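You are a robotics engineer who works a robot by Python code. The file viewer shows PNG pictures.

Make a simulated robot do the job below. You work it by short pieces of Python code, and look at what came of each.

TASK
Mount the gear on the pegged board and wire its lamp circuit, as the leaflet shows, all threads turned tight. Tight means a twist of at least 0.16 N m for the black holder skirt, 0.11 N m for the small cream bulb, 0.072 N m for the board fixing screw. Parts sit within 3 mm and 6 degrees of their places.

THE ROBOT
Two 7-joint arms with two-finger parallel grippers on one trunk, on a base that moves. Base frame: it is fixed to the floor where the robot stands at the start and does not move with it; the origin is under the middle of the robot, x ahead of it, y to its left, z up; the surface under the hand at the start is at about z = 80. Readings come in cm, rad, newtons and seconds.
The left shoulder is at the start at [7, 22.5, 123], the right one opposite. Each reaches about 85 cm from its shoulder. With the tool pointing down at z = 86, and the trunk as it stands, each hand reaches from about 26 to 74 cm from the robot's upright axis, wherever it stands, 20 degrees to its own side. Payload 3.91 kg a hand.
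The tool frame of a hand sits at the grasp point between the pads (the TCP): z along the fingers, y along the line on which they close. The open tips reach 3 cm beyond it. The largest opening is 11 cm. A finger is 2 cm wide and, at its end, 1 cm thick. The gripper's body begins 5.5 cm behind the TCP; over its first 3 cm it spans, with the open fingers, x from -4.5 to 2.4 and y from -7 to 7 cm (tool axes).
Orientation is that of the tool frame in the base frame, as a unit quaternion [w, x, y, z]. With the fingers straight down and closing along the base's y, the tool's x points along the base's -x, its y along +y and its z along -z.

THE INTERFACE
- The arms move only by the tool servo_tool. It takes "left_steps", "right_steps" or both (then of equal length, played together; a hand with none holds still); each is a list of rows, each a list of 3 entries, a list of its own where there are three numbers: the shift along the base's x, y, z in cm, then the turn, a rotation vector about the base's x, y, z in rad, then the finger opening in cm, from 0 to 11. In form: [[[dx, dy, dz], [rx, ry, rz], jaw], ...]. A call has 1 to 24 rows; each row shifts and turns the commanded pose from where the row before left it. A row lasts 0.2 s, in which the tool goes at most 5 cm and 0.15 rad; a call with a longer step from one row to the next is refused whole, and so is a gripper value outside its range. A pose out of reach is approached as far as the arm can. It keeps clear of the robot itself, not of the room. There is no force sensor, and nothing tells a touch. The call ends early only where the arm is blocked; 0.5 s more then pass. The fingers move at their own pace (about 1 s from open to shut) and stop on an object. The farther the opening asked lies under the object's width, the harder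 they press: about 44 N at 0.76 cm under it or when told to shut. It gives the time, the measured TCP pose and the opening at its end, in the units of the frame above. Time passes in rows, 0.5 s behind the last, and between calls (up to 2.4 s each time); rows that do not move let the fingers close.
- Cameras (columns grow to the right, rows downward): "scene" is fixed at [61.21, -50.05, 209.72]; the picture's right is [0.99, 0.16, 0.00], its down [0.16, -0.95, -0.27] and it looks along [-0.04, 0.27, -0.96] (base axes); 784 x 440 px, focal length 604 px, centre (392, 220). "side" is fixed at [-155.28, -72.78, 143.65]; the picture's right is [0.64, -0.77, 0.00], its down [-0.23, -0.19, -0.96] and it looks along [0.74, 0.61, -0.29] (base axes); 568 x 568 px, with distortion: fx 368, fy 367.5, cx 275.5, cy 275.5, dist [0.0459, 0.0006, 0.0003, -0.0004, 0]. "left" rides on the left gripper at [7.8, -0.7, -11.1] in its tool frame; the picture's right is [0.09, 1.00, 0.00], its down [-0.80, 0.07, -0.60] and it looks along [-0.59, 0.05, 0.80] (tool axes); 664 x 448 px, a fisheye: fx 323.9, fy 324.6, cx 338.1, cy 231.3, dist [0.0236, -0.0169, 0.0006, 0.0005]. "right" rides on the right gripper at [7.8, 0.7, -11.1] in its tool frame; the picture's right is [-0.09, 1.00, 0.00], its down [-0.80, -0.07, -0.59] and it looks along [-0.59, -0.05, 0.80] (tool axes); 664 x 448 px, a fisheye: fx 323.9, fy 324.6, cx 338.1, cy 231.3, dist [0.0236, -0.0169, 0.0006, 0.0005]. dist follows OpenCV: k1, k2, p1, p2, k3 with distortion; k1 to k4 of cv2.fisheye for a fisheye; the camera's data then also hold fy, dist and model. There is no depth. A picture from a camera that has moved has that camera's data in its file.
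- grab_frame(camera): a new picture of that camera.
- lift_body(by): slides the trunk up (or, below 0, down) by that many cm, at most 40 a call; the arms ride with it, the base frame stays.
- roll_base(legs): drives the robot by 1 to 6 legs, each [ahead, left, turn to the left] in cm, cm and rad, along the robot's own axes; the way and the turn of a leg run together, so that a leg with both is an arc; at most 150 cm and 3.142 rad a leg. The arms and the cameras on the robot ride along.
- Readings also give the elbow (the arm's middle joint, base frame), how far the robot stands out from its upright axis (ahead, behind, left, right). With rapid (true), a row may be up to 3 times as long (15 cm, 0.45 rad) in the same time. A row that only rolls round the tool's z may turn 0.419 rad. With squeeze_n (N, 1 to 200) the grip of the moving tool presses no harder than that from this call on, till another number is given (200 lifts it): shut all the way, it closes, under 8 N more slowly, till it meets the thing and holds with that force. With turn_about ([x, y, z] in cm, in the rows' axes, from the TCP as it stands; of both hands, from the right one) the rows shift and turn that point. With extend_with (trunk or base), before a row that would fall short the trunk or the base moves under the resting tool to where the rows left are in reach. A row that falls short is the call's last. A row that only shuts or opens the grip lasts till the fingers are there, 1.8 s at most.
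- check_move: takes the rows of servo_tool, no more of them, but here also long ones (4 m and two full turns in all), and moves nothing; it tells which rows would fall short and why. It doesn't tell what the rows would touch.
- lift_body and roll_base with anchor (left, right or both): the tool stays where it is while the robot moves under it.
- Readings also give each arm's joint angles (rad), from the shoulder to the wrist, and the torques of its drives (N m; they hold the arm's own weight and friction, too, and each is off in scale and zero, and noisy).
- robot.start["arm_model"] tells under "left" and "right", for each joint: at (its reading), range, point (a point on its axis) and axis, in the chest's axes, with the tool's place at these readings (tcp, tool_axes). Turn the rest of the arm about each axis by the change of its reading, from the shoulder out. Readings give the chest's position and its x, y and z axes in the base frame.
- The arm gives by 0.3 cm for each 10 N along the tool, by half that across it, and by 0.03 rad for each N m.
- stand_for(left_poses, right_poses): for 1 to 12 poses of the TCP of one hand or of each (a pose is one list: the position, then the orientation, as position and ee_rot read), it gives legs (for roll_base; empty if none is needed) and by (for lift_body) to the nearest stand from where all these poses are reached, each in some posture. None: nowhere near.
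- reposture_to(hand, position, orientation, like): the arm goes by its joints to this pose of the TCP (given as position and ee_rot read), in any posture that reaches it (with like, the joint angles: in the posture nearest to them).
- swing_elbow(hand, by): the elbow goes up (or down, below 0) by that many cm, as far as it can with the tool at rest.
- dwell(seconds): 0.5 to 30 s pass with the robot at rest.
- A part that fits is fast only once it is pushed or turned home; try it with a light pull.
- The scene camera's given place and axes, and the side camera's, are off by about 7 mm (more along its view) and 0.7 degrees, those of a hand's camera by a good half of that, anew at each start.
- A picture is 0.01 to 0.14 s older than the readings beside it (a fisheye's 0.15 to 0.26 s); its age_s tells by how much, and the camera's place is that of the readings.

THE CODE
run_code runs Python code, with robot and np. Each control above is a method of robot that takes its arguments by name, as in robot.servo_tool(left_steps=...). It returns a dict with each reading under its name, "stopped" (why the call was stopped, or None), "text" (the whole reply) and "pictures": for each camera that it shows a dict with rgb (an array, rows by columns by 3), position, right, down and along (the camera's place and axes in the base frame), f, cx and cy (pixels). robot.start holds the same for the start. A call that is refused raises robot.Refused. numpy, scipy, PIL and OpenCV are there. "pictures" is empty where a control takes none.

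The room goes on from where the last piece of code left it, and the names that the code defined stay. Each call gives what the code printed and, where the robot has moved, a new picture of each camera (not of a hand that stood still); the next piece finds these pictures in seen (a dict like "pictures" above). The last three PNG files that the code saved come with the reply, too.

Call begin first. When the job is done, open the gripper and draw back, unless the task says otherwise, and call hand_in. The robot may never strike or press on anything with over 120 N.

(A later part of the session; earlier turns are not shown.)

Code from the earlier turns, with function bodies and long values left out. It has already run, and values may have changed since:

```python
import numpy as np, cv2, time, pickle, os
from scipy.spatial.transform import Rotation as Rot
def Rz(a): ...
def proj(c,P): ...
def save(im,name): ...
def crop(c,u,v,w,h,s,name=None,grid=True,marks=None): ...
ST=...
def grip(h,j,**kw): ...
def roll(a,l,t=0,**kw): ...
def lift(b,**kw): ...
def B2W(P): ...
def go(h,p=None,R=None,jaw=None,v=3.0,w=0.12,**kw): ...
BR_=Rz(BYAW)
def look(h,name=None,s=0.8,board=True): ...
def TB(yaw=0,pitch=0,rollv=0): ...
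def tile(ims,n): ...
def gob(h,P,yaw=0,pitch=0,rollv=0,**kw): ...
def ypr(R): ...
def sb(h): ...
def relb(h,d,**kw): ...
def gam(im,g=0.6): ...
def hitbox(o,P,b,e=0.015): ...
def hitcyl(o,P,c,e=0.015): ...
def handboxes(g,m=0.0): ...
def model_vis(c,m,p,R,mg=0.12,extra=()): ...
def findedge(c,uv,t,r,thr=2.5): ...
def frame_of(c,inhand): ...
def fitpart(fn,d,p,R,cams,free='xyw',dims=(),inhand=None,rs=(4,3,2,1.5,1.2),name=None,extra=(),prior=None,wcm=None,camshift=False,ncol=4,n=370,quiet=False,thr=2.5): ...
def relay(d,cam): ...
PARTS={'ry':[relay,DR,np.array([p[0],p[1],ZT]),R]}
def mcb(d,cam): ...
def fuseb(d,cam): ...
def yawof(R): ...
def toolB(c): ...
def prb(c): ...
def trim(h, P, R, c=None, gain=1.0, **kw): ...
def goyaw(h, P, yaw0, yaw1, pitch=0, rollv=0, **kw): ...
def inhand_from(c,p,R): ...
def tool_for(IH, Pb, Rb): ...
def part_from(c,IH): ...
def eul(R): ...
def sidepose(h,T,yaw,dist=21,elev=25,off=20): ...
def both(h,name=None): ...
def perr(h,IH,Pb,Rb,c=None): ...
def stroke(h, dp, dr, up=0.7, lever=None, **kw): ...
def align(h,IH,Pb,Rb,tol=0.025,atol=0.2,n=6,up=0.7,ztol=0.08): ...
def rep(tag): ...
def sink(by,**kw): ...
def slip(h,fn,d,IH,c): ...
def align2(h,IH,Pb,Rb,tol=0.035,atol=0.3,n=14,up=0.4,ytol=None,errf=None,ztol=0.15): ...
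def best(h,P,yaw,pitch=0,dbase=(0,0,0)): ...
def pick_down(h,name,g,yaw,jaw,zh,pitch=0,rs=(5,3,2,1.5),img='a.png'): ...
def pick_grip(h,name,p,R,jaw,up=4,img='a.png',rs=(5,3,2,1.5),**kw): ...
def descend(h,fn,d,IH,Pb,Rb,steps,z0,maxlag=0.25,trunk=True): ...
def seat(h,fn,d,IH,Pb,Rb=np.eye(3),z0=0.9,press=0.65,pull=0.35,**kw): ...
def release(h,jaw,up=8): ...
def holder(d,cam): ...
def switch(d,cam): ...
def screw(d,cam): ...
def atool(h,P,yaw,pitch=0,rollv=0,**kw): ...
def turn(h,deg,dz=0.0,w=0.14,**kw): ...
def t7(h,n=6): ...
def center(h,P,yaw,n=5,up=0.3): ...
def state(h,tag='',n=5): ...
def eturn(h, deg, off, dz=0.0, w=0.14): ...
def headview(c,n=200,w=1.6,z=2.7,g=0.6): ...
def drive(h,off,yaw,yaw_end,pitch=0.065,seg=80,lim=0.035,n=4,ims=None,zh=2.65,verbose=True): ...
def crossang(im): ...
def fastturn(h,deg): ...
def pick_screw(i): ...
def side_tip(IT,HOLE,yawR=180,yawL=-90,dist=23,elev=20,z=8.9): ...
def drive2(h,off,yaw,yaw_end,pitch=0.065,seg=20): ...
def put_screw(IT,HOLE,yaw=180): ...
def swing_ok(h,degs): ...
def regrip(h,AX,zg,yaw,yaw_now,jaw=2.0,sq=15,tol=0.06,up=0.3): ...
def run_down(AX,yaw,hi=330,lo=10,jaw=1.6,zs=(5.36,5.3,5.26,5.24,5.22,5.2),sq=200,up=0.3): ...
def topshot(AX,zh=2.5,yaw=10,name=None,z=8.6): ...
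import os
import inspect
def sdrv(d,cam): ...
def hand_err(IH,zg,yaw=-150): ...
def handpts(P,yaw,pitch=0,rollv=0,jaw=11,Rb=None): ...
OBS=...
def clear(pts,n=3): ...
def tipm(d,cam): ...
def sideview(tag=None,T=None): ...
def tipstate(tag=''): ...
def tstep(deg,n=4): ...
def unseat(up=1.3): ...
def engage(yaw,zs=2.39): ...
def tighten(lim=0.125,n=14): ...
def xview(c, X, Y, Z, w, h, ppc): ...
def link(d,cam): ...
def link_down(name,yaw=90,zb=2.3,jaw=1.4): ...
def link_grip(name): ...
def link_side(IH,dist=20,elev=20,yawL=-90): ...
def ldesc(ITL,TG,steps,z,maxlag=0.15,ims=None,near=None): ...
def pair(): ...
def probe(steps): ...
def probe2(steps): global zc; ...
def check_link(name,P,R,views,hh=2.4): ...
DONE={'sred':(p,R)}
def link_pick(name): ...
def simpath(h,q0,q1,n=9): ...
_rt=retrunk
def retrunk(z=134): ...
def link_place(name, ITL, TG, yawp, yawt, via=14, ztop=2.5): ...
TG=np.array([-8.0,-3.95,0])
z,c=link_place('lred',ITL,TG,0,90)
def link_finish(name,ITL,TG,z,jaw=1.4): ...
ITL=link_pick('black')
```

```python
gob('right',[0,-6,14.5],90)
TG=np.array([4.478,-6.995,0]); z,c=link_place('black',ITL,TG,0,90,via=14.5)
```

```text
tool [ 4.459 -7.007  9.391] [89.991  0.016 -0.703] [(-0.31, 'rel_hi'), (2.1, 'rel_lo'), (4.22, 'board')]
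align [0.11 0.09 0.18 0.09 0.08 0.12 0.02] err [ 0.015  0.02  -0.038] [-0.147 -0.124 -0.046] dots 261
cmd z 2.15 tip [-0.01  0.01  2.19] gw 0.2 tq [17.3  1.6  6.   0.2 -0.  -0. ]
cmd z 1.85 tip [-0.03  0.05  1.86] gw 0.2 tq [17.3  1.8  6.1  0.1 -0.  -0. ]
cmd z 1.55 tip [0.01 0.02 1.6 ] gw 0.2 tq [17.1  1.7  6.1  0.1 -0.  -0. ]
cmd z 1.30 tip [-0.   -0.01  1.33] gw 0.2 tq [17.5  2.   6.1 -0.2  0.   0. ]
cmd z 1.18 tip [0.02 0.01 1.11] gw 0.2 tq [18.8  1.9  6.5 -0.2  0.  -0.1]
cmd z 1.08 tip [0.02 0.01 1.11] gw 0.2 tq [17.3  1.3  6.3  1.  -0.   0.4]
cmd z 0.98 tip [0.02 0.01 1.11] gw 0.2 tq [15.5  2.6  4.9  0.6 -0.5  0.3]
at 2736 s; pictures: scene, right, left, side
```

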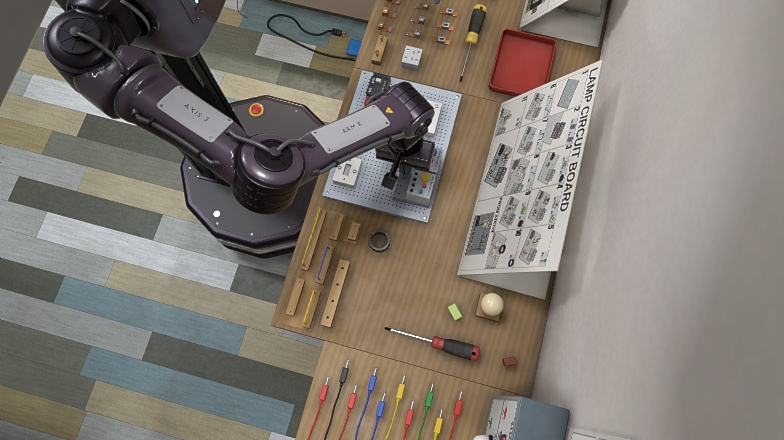

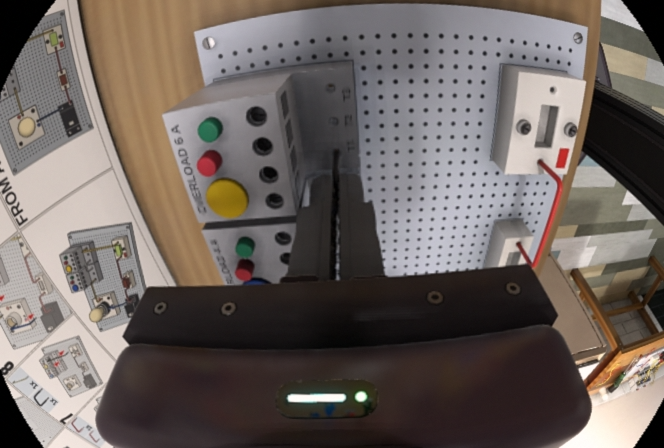

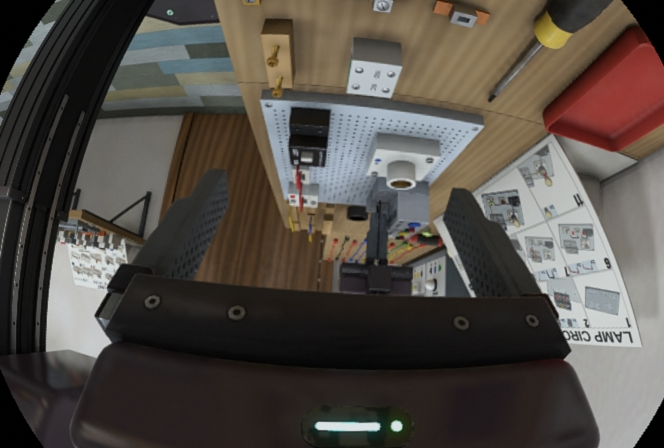

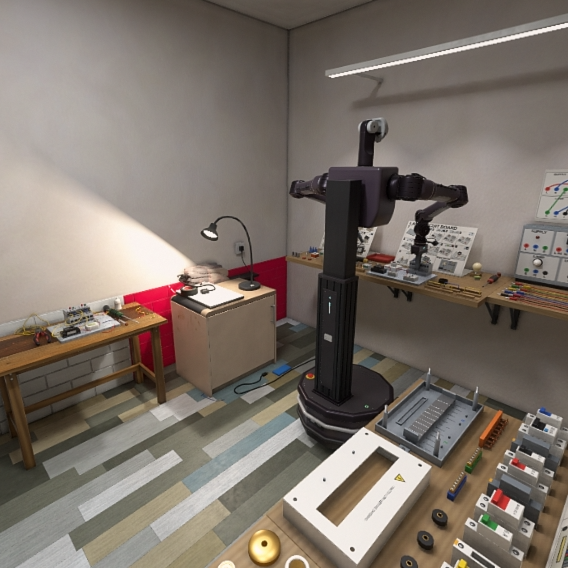

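```python
link_finish('black',ITL,TG,z,jaw=0.9); relb('right',[0,0,2]); grip('right',4)
DONE['black']=check_link('black',[TG[0],TG[1],4.78],np.eye(3),[([3,-4.5,12.5],90),([6,-7,12.5],15),([3.5,-9,12.5],40)])
OBS['black']=(4.3,4.66,-8.4,-5.6,4.95)
```

```text
cmd z 0.78 tip [0.02 0.01 1.1 ] gw 0.2 tq [13.7  1.4  4.4  0.6 -0.1  0.4]
cmd z 1.06 tip [0.02 0.01 1.1 ] gw 0.2 tq [15.4  2.6  4.6  0.4 -0.7  0.2]
cmd z 1.18 tip [0.02 0.01 1.1 ] gw 0.2 tq [16.   1.6  5.5  0.7 -0.6  0.5]
cmd z 1.09 tip [0.02 0.01 1.1 ] gw 0.2 tq [16.1  1.8  5.4  0.9 -0.6  0.5]
chest [7.36, 10.88, 133.82] None
fit p [ 4.517 -7.027  4.784] zxy [ 0.32   0.873 -0.182] {} sd [0.009 0.016 0.029 0.586 0.423 0.246] 62/72:0.22 69/72:0.25 71/72:0.16
at 2753 s; pictures: scene, right, left, side, a.png
```

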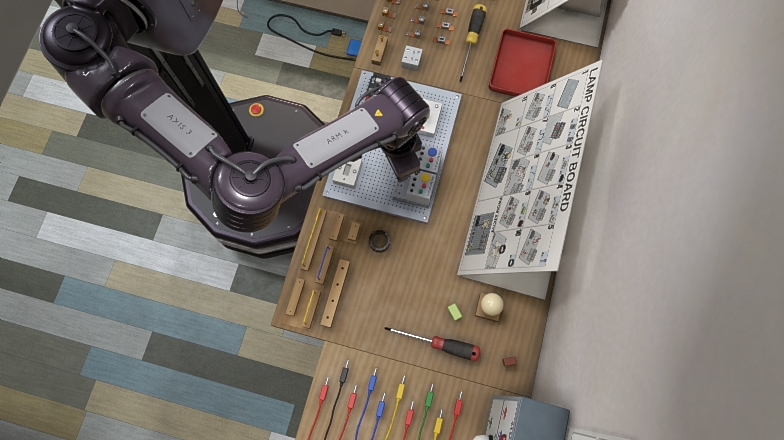

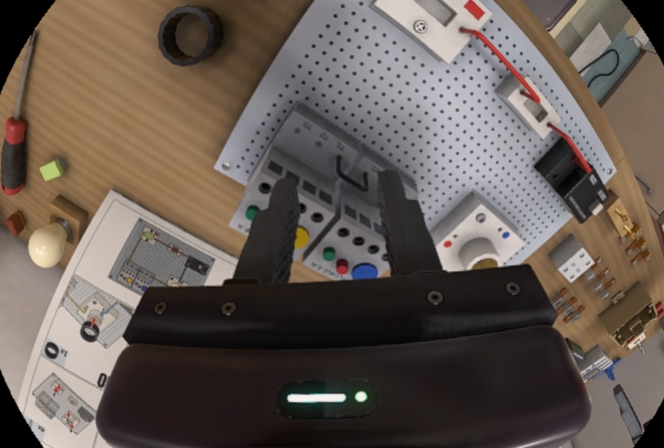

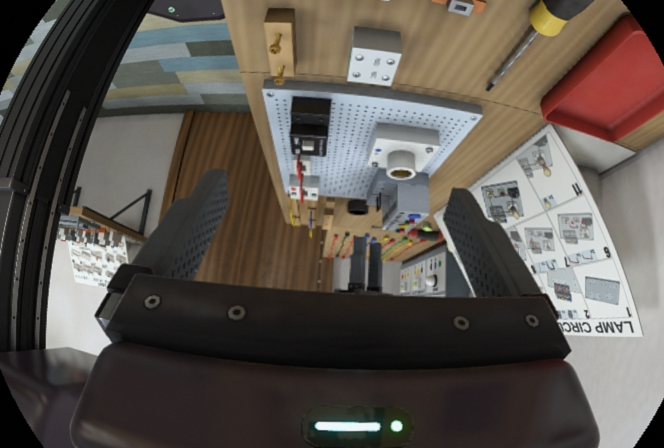

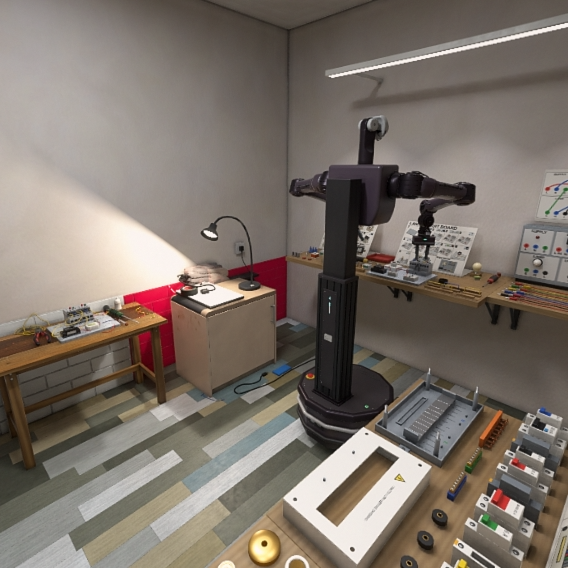

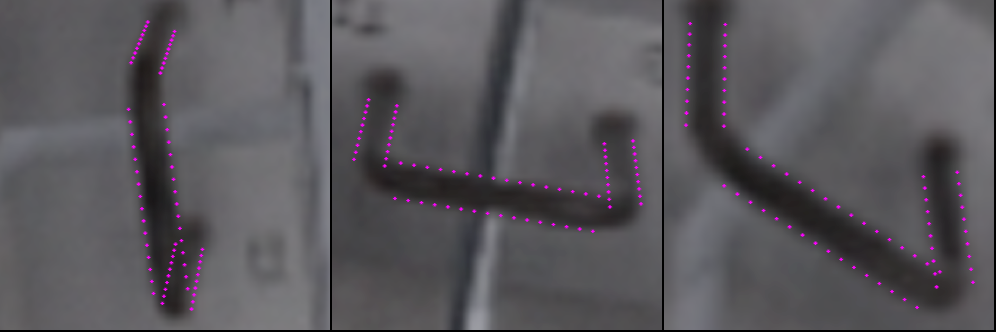

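```python
PARTS['lyel'][1].update(r=0.16,rl=0.15)
relb('right',[0,0,2]); ITL=link_pick('lyel'); print(ITL[0]); sb('right')
```

```text
align [0.1  0.11 0.05] err [0.05  0.002 0.004] [ 0.228  0.208 -0.198] dots 0
fit p [-11.001 -26.      2.49 ] zxy [-0.    0.   -1.35] {} sd [0.004 0.    0.    0.    0.    0.   ] 56/56:0.27
rack [-11.05 -26.     2.49]
right tool [-11.011 -26.002   4.741] ypr [90.151  0.2   -0.153] gw 0.22 dots 0
chest [7.04, 10.66, 134.39] None
fit p [-0.01  -0.005  2.25 ] zxy  {} sd [0.    0.006 0.    0.279 0.    0.   ] 34/34:0.15
in hand [-0.01   0.006  2.25 ] -> [-0.01  -0.005  2.25 ] [2.15 0.   0.  ] gw 0.22
(array([-1.13 ,  6.157, 16.145]), -90, -48) [(8.46, 'rel_hi'), (8.55, 'sred'), (9.01, 'hcyl')]
fit p [0.02  0.005 2.292] zxy  {} sd [0.008 0.008 0.01  0.252 0.138 0.101] 34/34:0.08 62/66:0.24
[3.097 0.057 0.019] 358 159
[ 0.011 -0.185  5.987]
right B [-1.902 -3.354 14.075] yaw,pitch,roll [-179.878   -0.572    0.03 ] gw 0.22 q [ 1.585  0.346 -1.998  1.665 -1.15  -0.021 -0.274] t 2782.5
at 2783 s; pictures: scene, right, side, a.png, b.png
```

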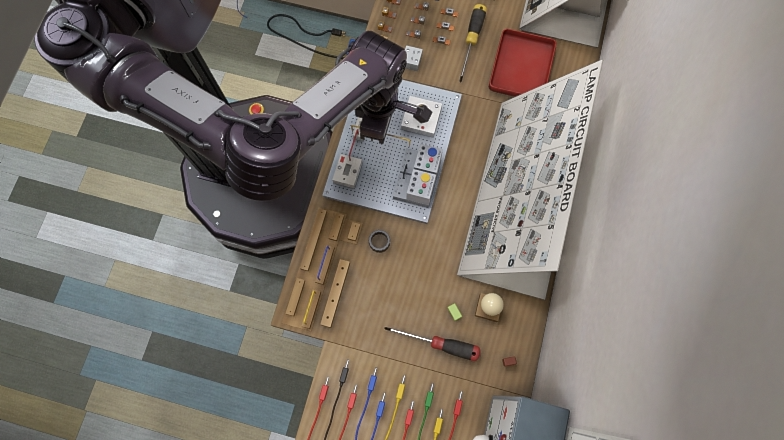

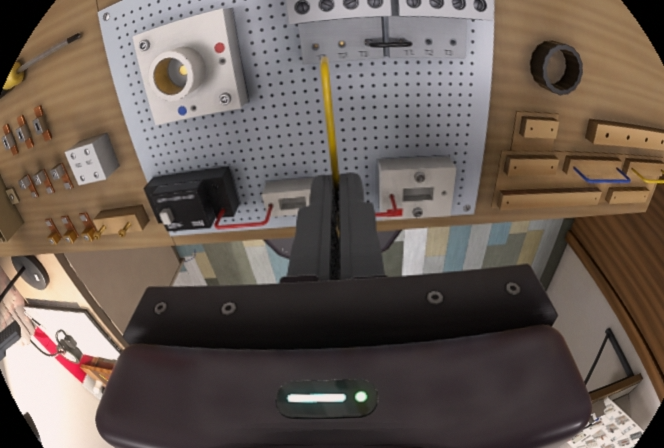

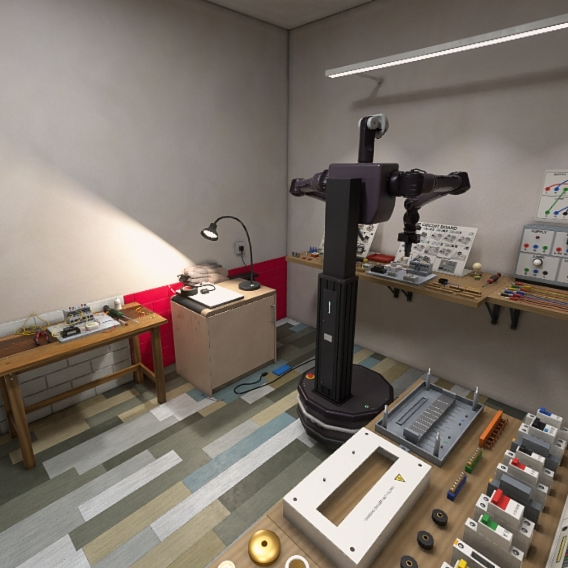

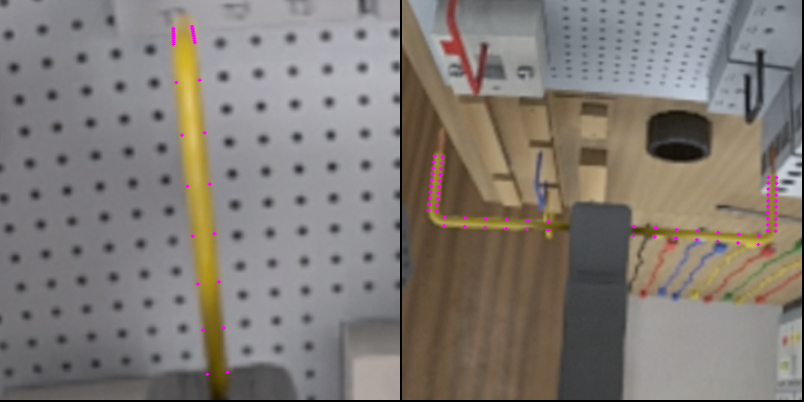

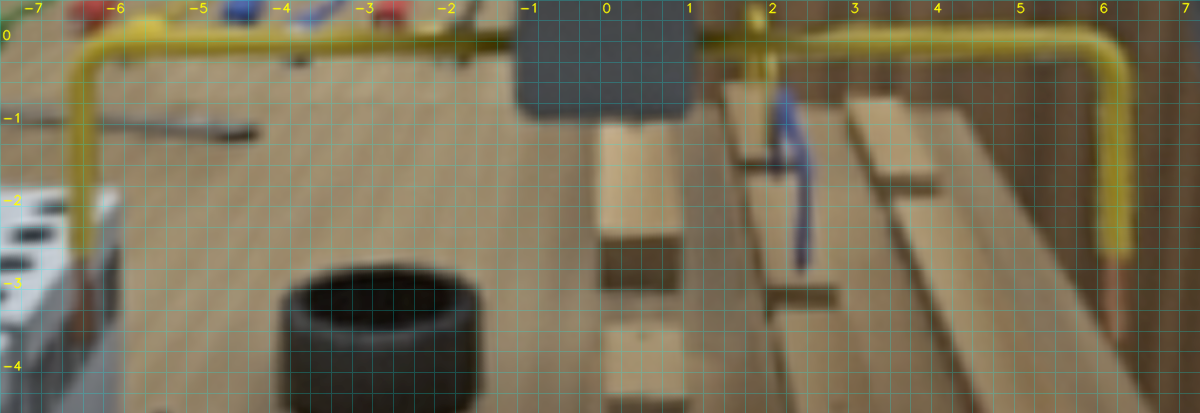

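```python
def link_refine(name,ITL,views=((100,(-2,-8,14)),(150,(-2,-6,14)))):
    fn,d,_,_=PARTS[name]; IH=(ITL[0]+ITL[1]@[0,0,3.7],ITL[1]); cs=[]
    for yw,P in views:
        gob('right',P,yw); a,b,im=link_side(IH,dist=26); cs+=[b]
    _,ip,iR=fitpart(fn,dict(d,h=2.55),IH[0],IH[1],cs+[a],free='xyzuvw',inhand='right',rs=(4,3,2,1.5,1.2),name='a.png',n=420,prior=[.05,.02,.05,3,.3,.15])
    print(np.degrees(Rot.from_matrix(iR@(BR_.T@TB(90))).as_rotvec()),[c['nd'] for c in cs])
    gob('left',[-4,30,18],-90,-40,v=2.5)
    return (ip+iR@[0,0,-3.7],iR)
ITL=link_refine('lyel',ITL); print(ITL[0])
```

```text
(array([-1.365,  3.495, 16.597]), -90, -48) [(7.3, 'rel_hi'), (9.04, 'sred'), (9.35, 'lred')]
(array([-1.223,  5.146, 16.623]), -90, -48) [(8.18, 'rel_hi'), (9.02, 'sred'), (9.65, 'hcyl')]
fit p [-0.001  0.008  2.3  ] zxy  {} sd [0.01  0.005 0.009 0.241 0.114 0.038] 31/34:0.26 59/64:0.33 33/34:0.12
[ 1.834 -0.217  0.044] [142, 156]
[-0.015 -0.11   5.998]
at 2798 s; pictures: scene, right, side, a.png
```

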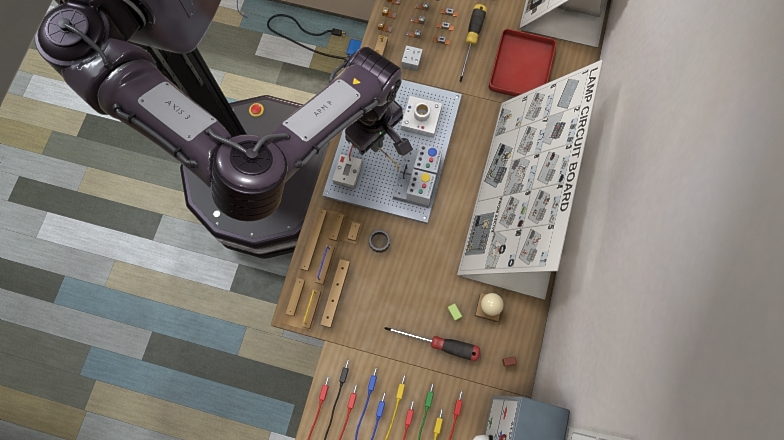

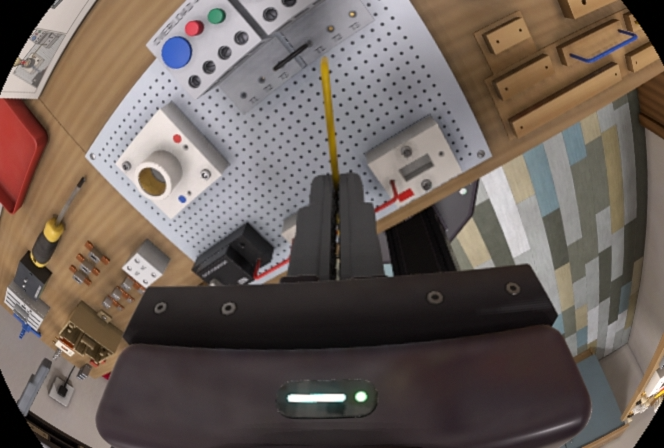

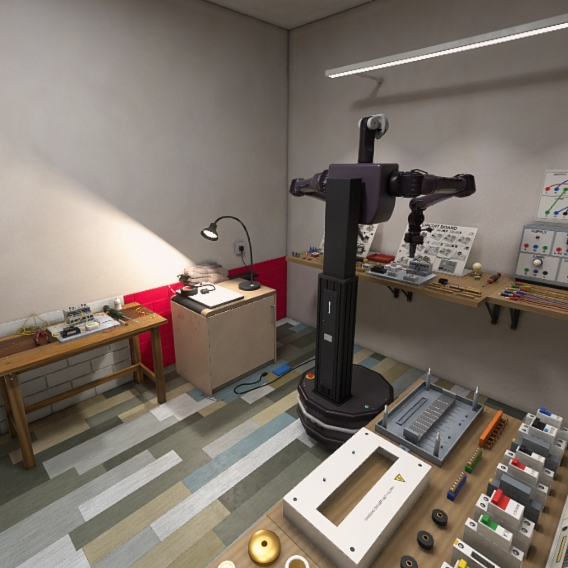

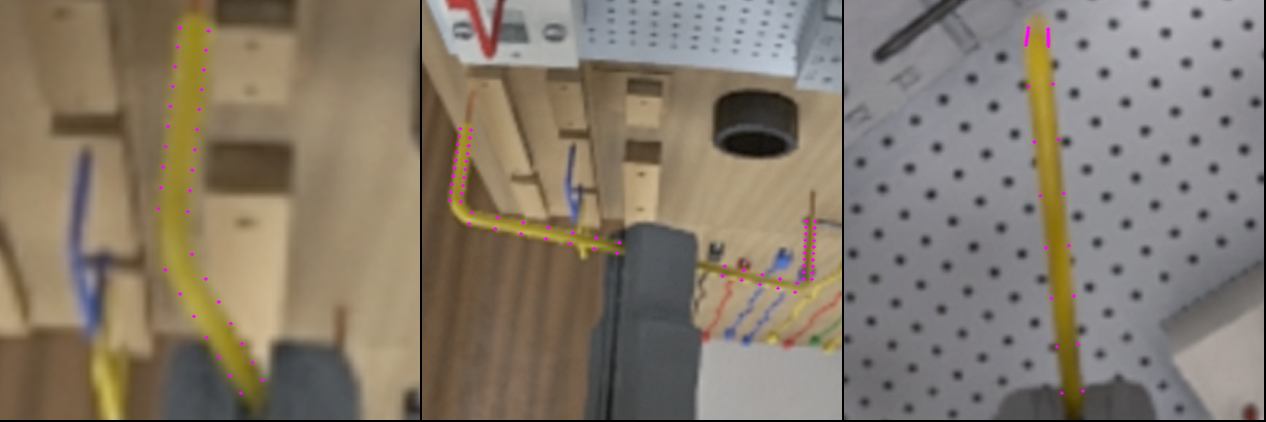

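```python
def link_refine2(name,ITL,views=((97,(-1,-3,13.5)),(83,(-1,-3,13.5))),elev=42):
    fn,d,_,_=PARTS[name]; IH=(ITL[0]+ITL[1]@[0,0,3.7],ITL[1]); cs=[]
    for yw,P in views:
        gob('right',P,yw); o=link_side(IH,dist=27,elev=elev)
        if o is None: continue
        a,b,im=o; cs+=[b]
    _,ip,iR=fitpart(fn,dict(d,h=2.55),IH[0],IH[1],cs,free='yuw',inhand='right',rs=(3,2,1.5,1.2),name='a.png',n=420,prior=[.05,.02,.05,3,.3,.15])
    print(np.degrees(Rot.from_matrix(iR@(BR_.T@TB(90))).as_rotvec()),[c['nd'] for c in cs]); ims=[]
    for c in cs:
        hp,hR,_=c['occ'][0]
        for s in (-1,1):
            T=hp+hR@(ip+iR@[0,s*d['L']/2,-3.65]); uv=proj(c,T); ims.append(gam(crop(c,uv[0],uv[1],30,30,9,grid=False,marks=[uv]),0.8))
    save(tile(ims,4),'b.png')
    gob('left',[-4,30,18],-90,-40,v=2.5)
    return (ip+iR@[0,0,-3.7],iR)
ITL2=link_refine2('lyel',ITL); print(ITL2[0])
```

```text
(array([-0.199,  5.257, 20.538]), -90, -26) [(11.7, 'rel_hi'), (12.64, 'sred'), (13.02, 'hcyl')]
(array([-0.18 ,  5.227, 20.655]), -90, -26) [(11.79, 'rel_hi'), (12.75, 'sred'), (13.14, 'hcyl')]
fit p [-0.001  0.01   2.3  ] zxy  {} sd [0.    0.008 0.    0.318 0.    0.092] 34/34:0.29 34/34:0.19
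[ 1.675 -0.217  0.065] [233, 220]
[-0.015 -0.099  5.999]
at 2810 s; pictures: scene, right, left, side, a.png, b.png
```

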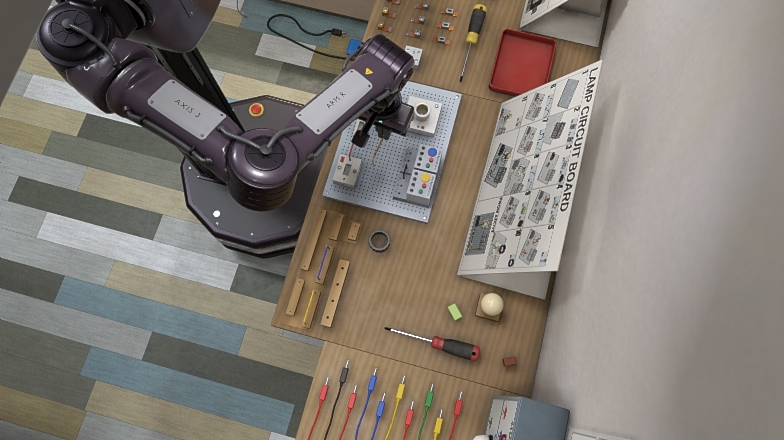

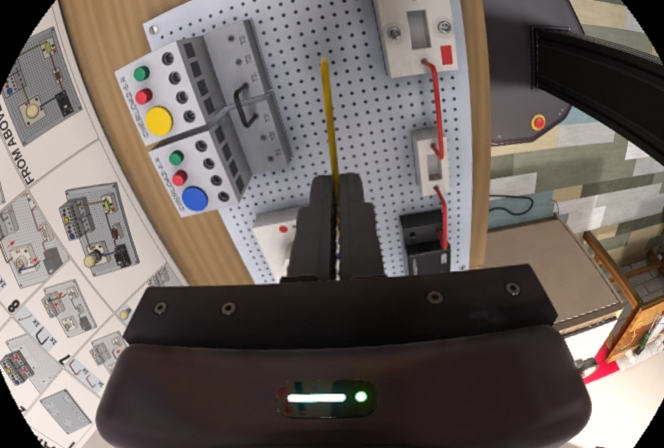

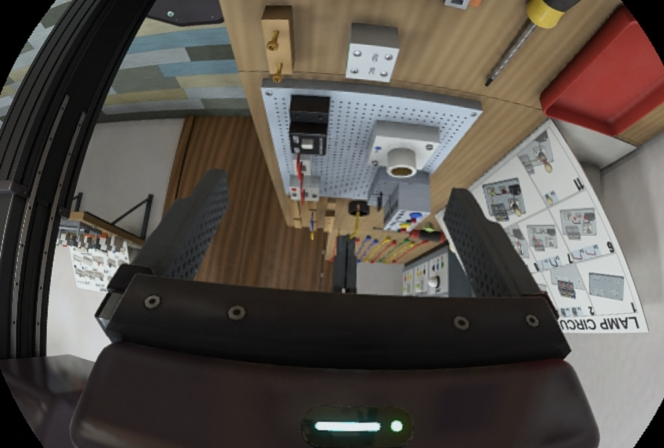

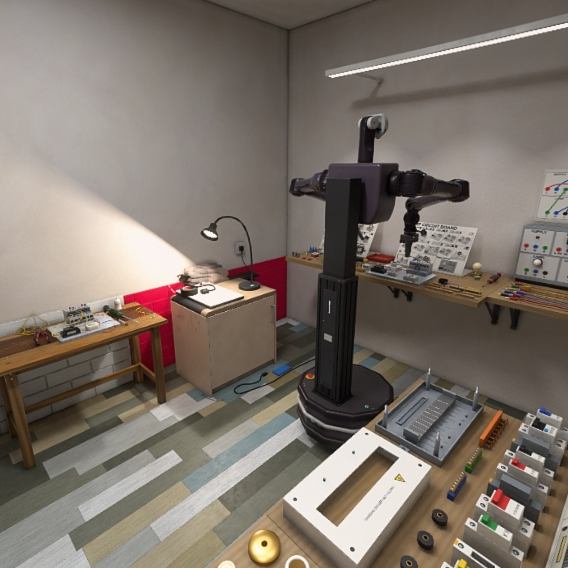

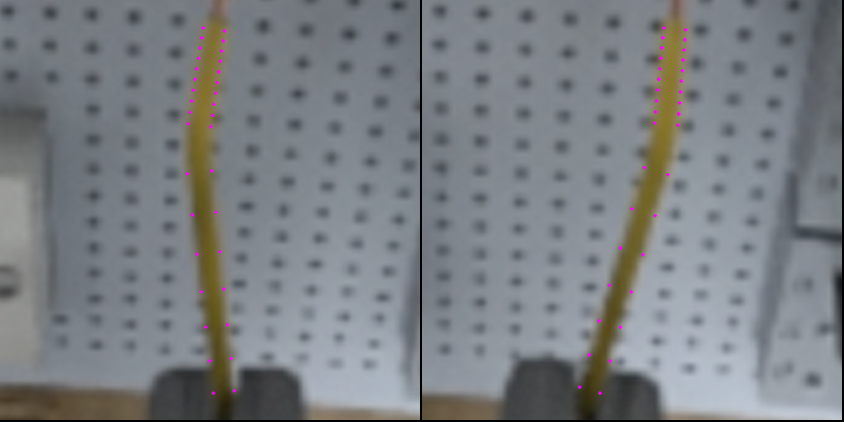

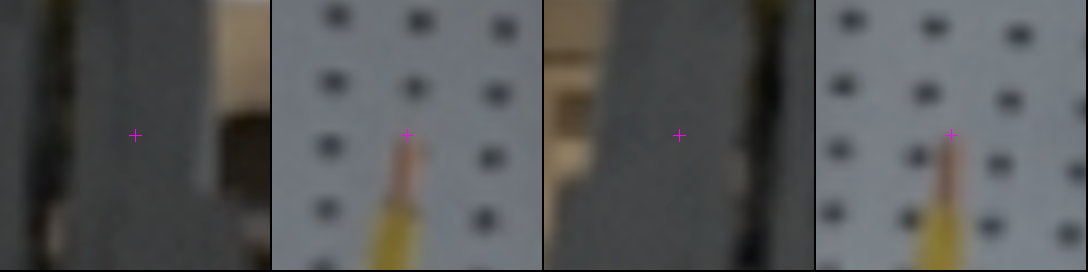

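```python
ITL=ITL2; gob('right',[-2,-8,14.5],180)
TG=np.array([-1.765,-11.806,0]); z,c=link_place('lyel',ITL,TG,90,180,via=14.5)
```

```text
tool [ -1.773 -11.729   9.299] [-179.939    0.216    1.675] [(3.37, 'sw'), (4.1, 'board'), (4.11, 'racks')]
align [0.1  0.11 0.07 0.06 0.1  0.04 0.05 0.07 0.12 0.04 0.13 0.15 0.03] err [-0.017 -0.026  0.001] [-0.14   0.453  0.083] dots 358
cmd z 2.15 tip [0.06 0.03 2.11] gw 0.22 tq [15.7  2.2  5.8  0.1 -0.   0. ]
cmd z 1.85 tip [0.01 0.03 1.8 ] gw 0.22 tq [15.6  1.9  5.6  0.2 -0.1 -0. ]
cmd z 1.55 tip [ 0.02 -0.01  1.56] gw 0.22 tq [15.7  1.6  5.8 -0.5 -0.1 -0.1]
cmd z 1.30 tip [ 0.02 -0.01  1.27] gw 0.22 tq [15.9  1.8  5.9 -0.3  0.1 -0.2]
cmd z 1.18 tip [0.02 0.02 1.16] gw 0.22 tq [16.   1.9  6.  -0.3 -0.1 -0.3]
cmd z 1.08 tip [-0.01 -0.01  1.08] gw 0.22 tq [15.   1.2  5.9  0.6  0.5  0. ]
cmd z 0.98 tip [-0.01 -0.01  1.08] gw 0.22 tq [14.1  1.3  5.8  0.6  0.8  0. ]
at 2850 s; pictures: scene, right, left, side
```

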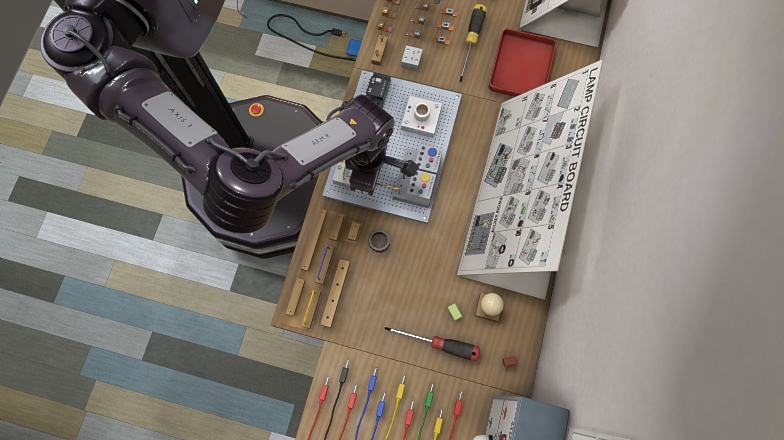

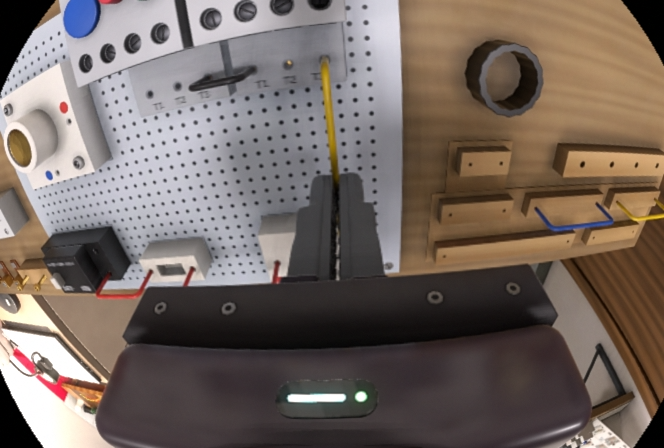

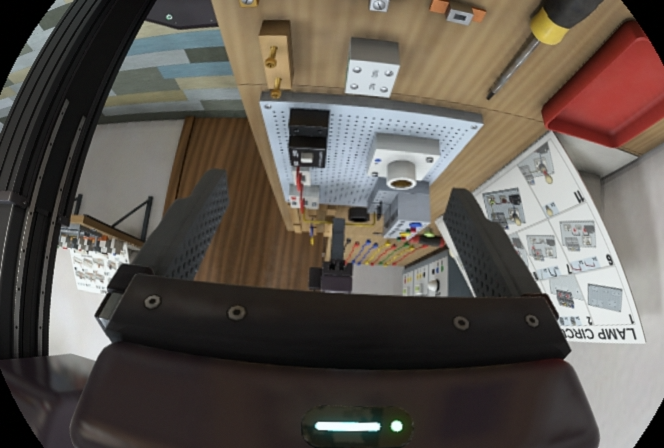

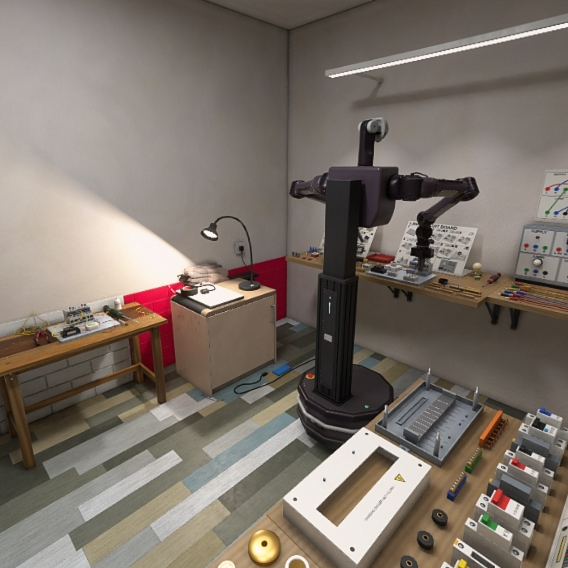

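```python
link_finish('lyel',ITL,TG,z); relb('right',[0,0,2]); grip('right',4)
DONE['lyel']=check_link('lyel',[TG[0],TG[1],4.78],Rz(90),[([-2,-11.8,12.5],180),([-2,-10,12.5],90),([-2,-7,12.5],90)])
OBS['lyel']=(-8.2,4.7,-12,-11.6,4.95); os.replace('a.png','c.png')
relb('right',[0,0,2]); ITL=link_pick('blue'); print(ITL[0]); sb('right')
```

```text
cmd z 0.75 tip [-0.01 -0.01  1.08] gw 0.22 tq [12.7  0.9  5.1  0.3  1.1 -0. ]
cmd z 1.03 tip [-0.01 -0.01  1.08] gw 0.22 tq [14.7  1.   6.   0.7  0.6  0.1]
cmd z 1.15 tip [-0.01 -0.01  1.08] gw 0.22 tq [15.7  1.3  6.6  0.9  0.5  0.1]
cmd z 1.06 tip [-0.01 -0.01  1.08] gw 0.22 tq [15.   1.5  6.   0.6  0.6  0.2]
chest [7.15, 10.78, 133.98] None
fit p [ -1.815 -11.818   4.81 ] zxy [89.672 -1.231 -0.446] {} sd [0.013 0.006 0.028 0.287 0.325 0.046] 72/72:0.16 68/72:0.11 63/72:0.27
align [0.19 0.08 0.02] err [-0.015 -0.011  0.098] [ 0.046 -0.002  0.158] dots 0
fit p [ -7.055 -30.703   2.498] zxy [ 0.076 -0.001 -1.548] {} sd [0.004 0.    0.    0.    0.    0.   ] 72/72:0.26
rack [ -7.056 -30.703   2.498]
right tool [ -6.95  -30.701   4.637] ypr [89.843  0.016  0.072] gw 0.17 dots 0
chest [7.06, 10.66, 133.92] None
fit p [0.002 0.024 2.147] zxy  {} sd [0.    0.006 0.    0.305 0.    0.   ] 30/30:0.13
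in hand [ 0.002 -0.003  2.147] -> [0.002 0.024 2.147] [0.229 0.    0.   ] gw 0.17
(array([-1.137,  6.495, 16.205]), -90, -48) [(8.61, 'sred'), (8.74, 'rel_hi'), (9.04, 'hcyl')]
fit p [0.028 0.014 2.218] zxy  {} sd [0.008 0.01  0.009 0.343 0.186 0.187] 30/30:0.32 59/60:0.20
[-0.049  0.107  0.09 ] 357 156
[0.034 0.012 5.918]
right B [-1.866 -2.847 14.065] yaw,pitch,roll [179.772   0.223  -0.127] gw 0.17 q [ 1.593  0.342 -1.993  1.679 -1.152 -0.03  -0.251] t 2897.1
at 2897 s; pictures: scene, right, left, side, c.png, a.png, b.png
```

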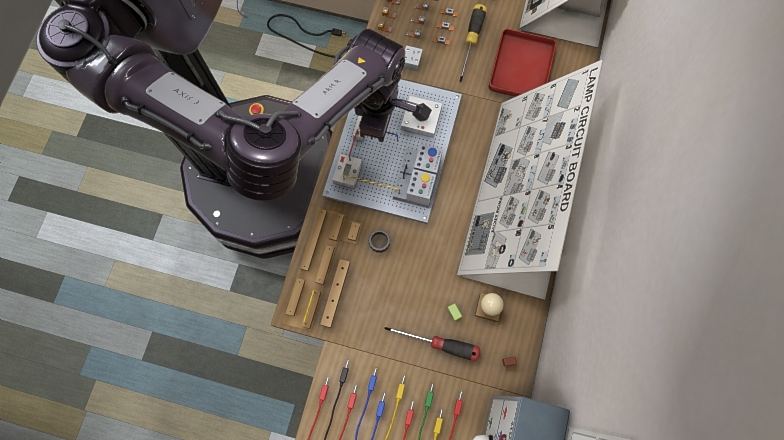

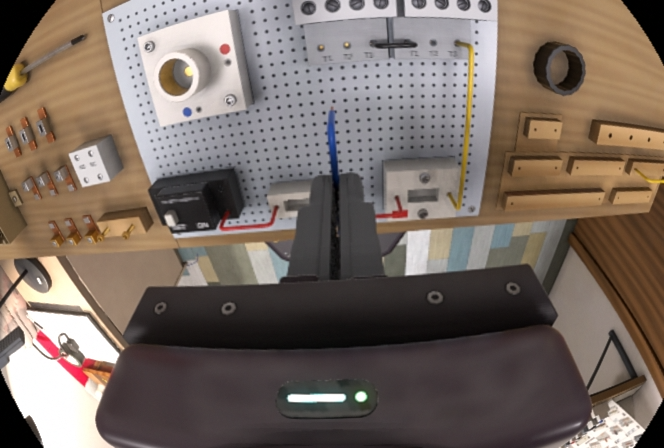

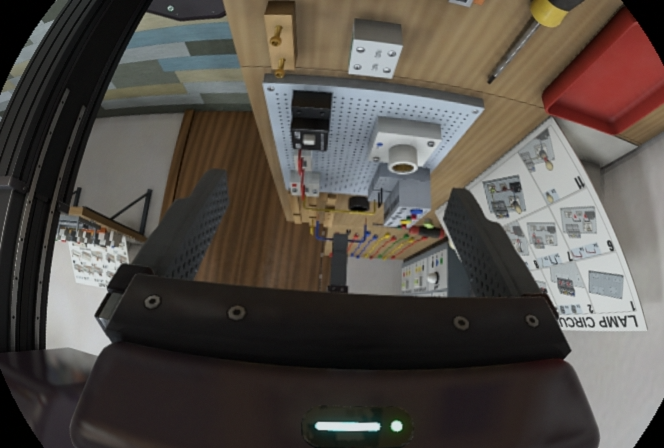

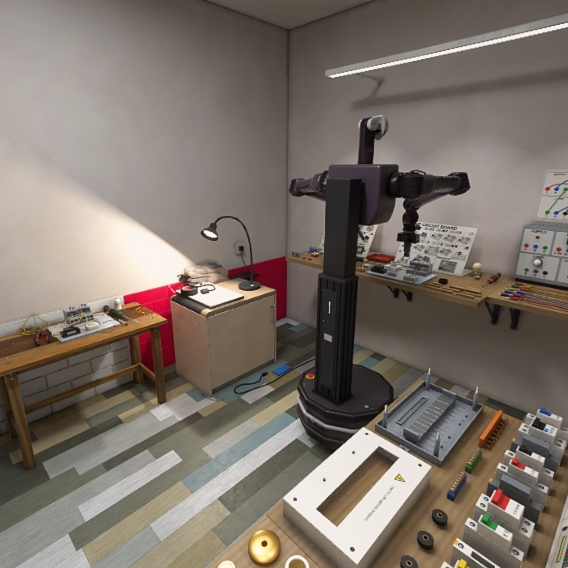

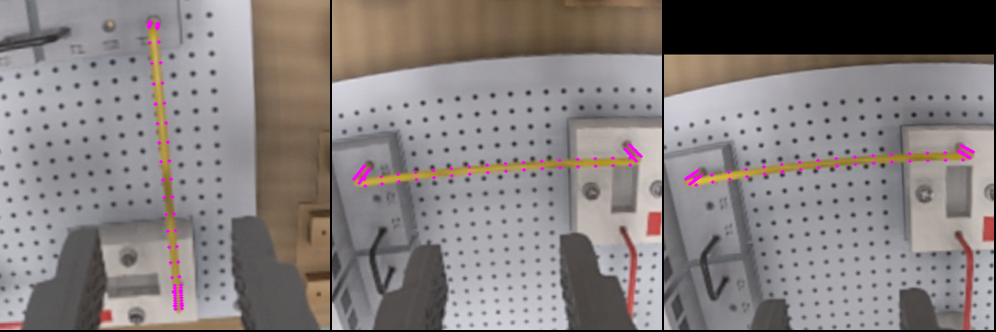

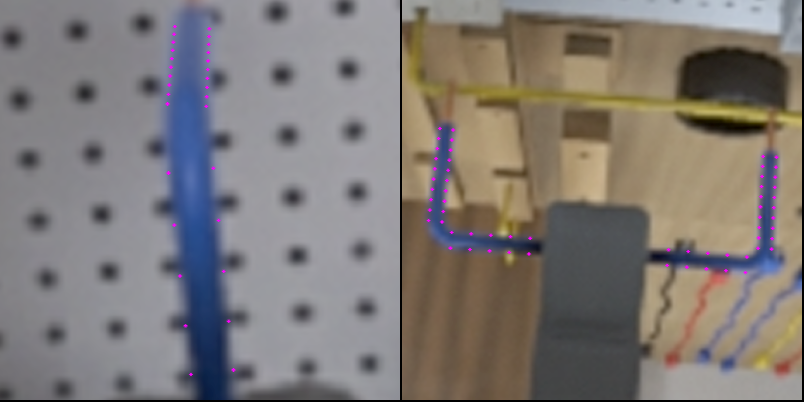

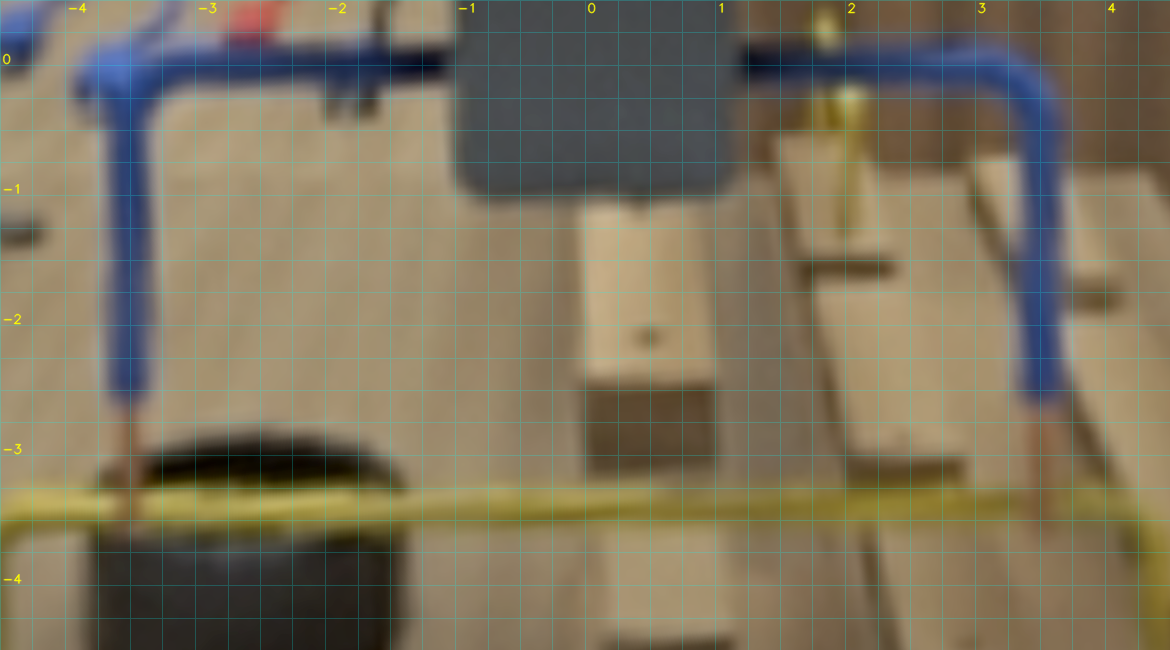

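```python
TG=np.array([-2.11,7.596,0]); z,c=link_place('blue',ITL,TG,90,180,via=14)
```

```text
tool [-2.135  7.611  9.218] [179.933  -0.091   0.023] [(1.69, 'mcb_hi'), (2.53, 'mcb_lo'), (2.65, 'holder')]
align [0.04 0.03] err [ 0.02   0.027 -0.011] [ 0.087  0.043 -0.275] dots 352
cmd z 2.15 tip [-0.04  0.02  2.16] gw 0.17 tq [15.7  0.9  5.9 -0.3 -0.   0. ]
cmd z 1.85 tip [-0.05 -0.04  1.82] gw 0.17 tq [16.   1.1  6.  -0.1 -0.   0.1]
cmd z 1.55 tip [0.01 0.02 1.52] gw 0.17 tq [15.9  0.7  6.  -0.2  0.  -0. ]
cmd z 1.30 tip [-0.01 -0.04  1.28] gw 0.17 tq [15.8  1.1  5.9 -0.5  0.   0. ]
cmd z 1.18 tip [-0.04 -0.05  1.14] gw 0.17 tq [16.2  1.   5.9 -0.1  0.   0. ]
cmd z 1.08 tip [-0.02 -0.03  1.06] gw 0.17 tq [16.2  1.2  6.1 -0.8  0.1 -0.1]
cmd z 0.98 tip [-0.02 -0.04  1.06] gw 0.17 tq [15.9  2.2  5.5 -0.6  0.1 -0.3]
at 2911 s; pictures: scene, right, left, side
```

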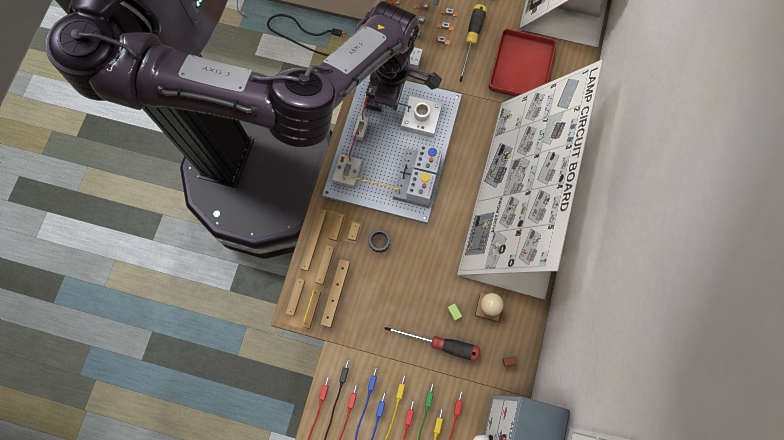

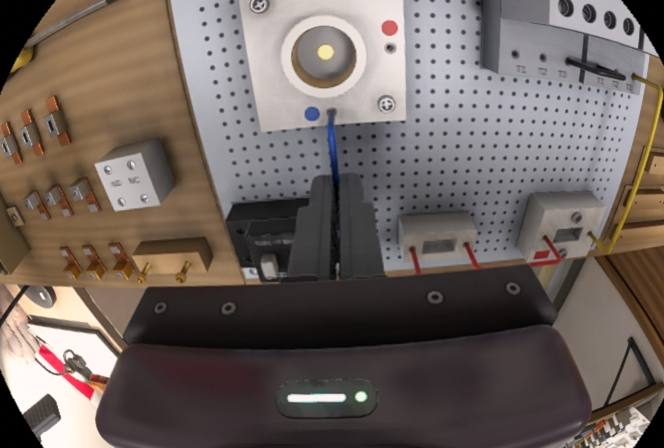

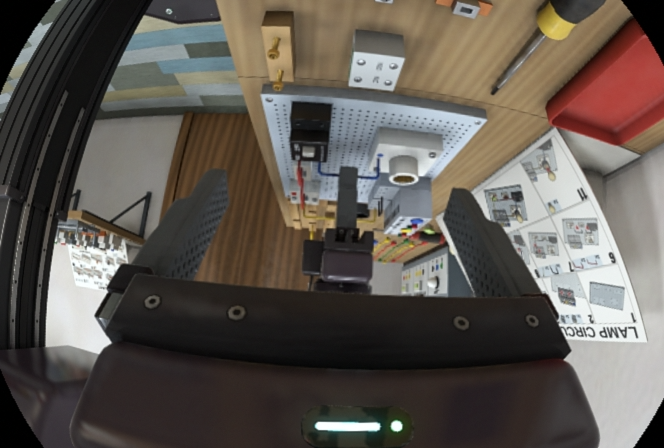

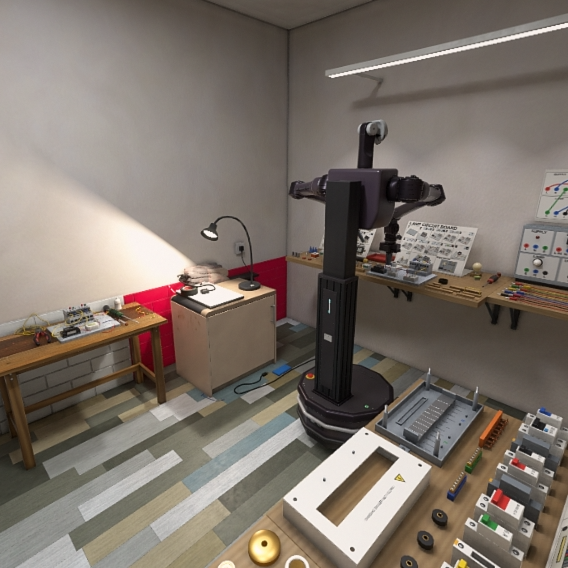

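```python
link_finish('blue',ITL,TG,z); relb('right',[0,0,2]); grip('right',4)
DONE['blue']=check_link('blue',[TG[0],TG[1],4.78],Rz(90),[([-3,7.6,12.5],180),([-2,8,12.5],90),([-2,11,12.5],90)])
OBS['blue']=(-5.8,1.6,7.4,7.8,4.95); os.replace('a.png','c.png')
PARTS['syel'][1].update(r=0.16,rl=0.15)
relb('right',[0,0,2]); ITL=link_pick('syel'); print(ITL[0]); sb('right')
```

```text
cmd z 0.73 tip [-0.02 -0.04  1.06] gw 0.17 tq [13.5  1.1  4.1 -1.   0.7 -0.4]
cmd z 1.01 tip [-0.02 -0.04  1.06] gw 0.17 tq [15.9  2.2  5.3 -0.8  0.  -0.4]
cmd z 1.13 tip [-0.02 -0.04  1.06] gw 0.17 tq [16.4  0.3  6.7 -0.5  0.5 -0.1]
cmd z 1.04 tip [-0.02 -0.04  1.06] gw 0.17 tq [16.   2.   5.7 -0.6  0.2 -0.2]
chest [7.21, 10.96, 134.0] None
fit p [-2.123  7.56   4.865] zxy [90.298 -0.234  0.514] {} sd [0.013 0.008 0.031 0.375 0.421 0.101] 64/72:0.28 64/72:0.25 66/72:0.14
align [0.18 0.21 0.03 0.03 0.24 0.1  0.07 0.02] err [-0.01  -0.014 -0.03 ] [-0.235 -0.109  0.116] dots 0
fit p [ -7.02 -40.55   2.49] zxy [-0.    0.   -1.35] {} sd [0.004 0.    0.    0.    0.    0.   ] 69/72:0.36
rack [ -7.05 -40.55   2.49]
right tool [ -6.968 -40.51    4.769] ypr [89.892 -0.302  0.173] gw 0.21 dots 0
chest [7.08, 10.74, 134.3] None
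fit p [0.052 0.006 2.279] zxy  {} sd [0.    0.009 0.    0.385 0.    0.   ] 30/30:0.35
in hand [ 0.052 -0.007  2.279] -> [0.052 0.006 2.279] [ 0.689 -0.    -0.   ] gw 0.21
(array([-1.094,  6.394, 16.182]), -90, -48) [(8.58, 'sred'), (8.65, 'rel_hi'), (8.96, 'blue')]
fit p [0.037 0.011 2.337] zxy  {} sd [0.009 0.009 0.011 0.338 0.209 0.189] 30/30:0.23 58/60:0.28
[ 1.583  0.032 -0.033] 346 153
[ 0.058 -0.102  6.035]
right B [-1.906 -2.942 14.095] yaw,pitch,roll [179.892  -0.139  -0.451] gw 0.21 q [ 1.59   0.344 -2.002  1.672 -1.138 -0.023 -0.262] t 2971.0
at 2971 s; pictures: scene, right, left, side, c.png, a.png, b.png
```

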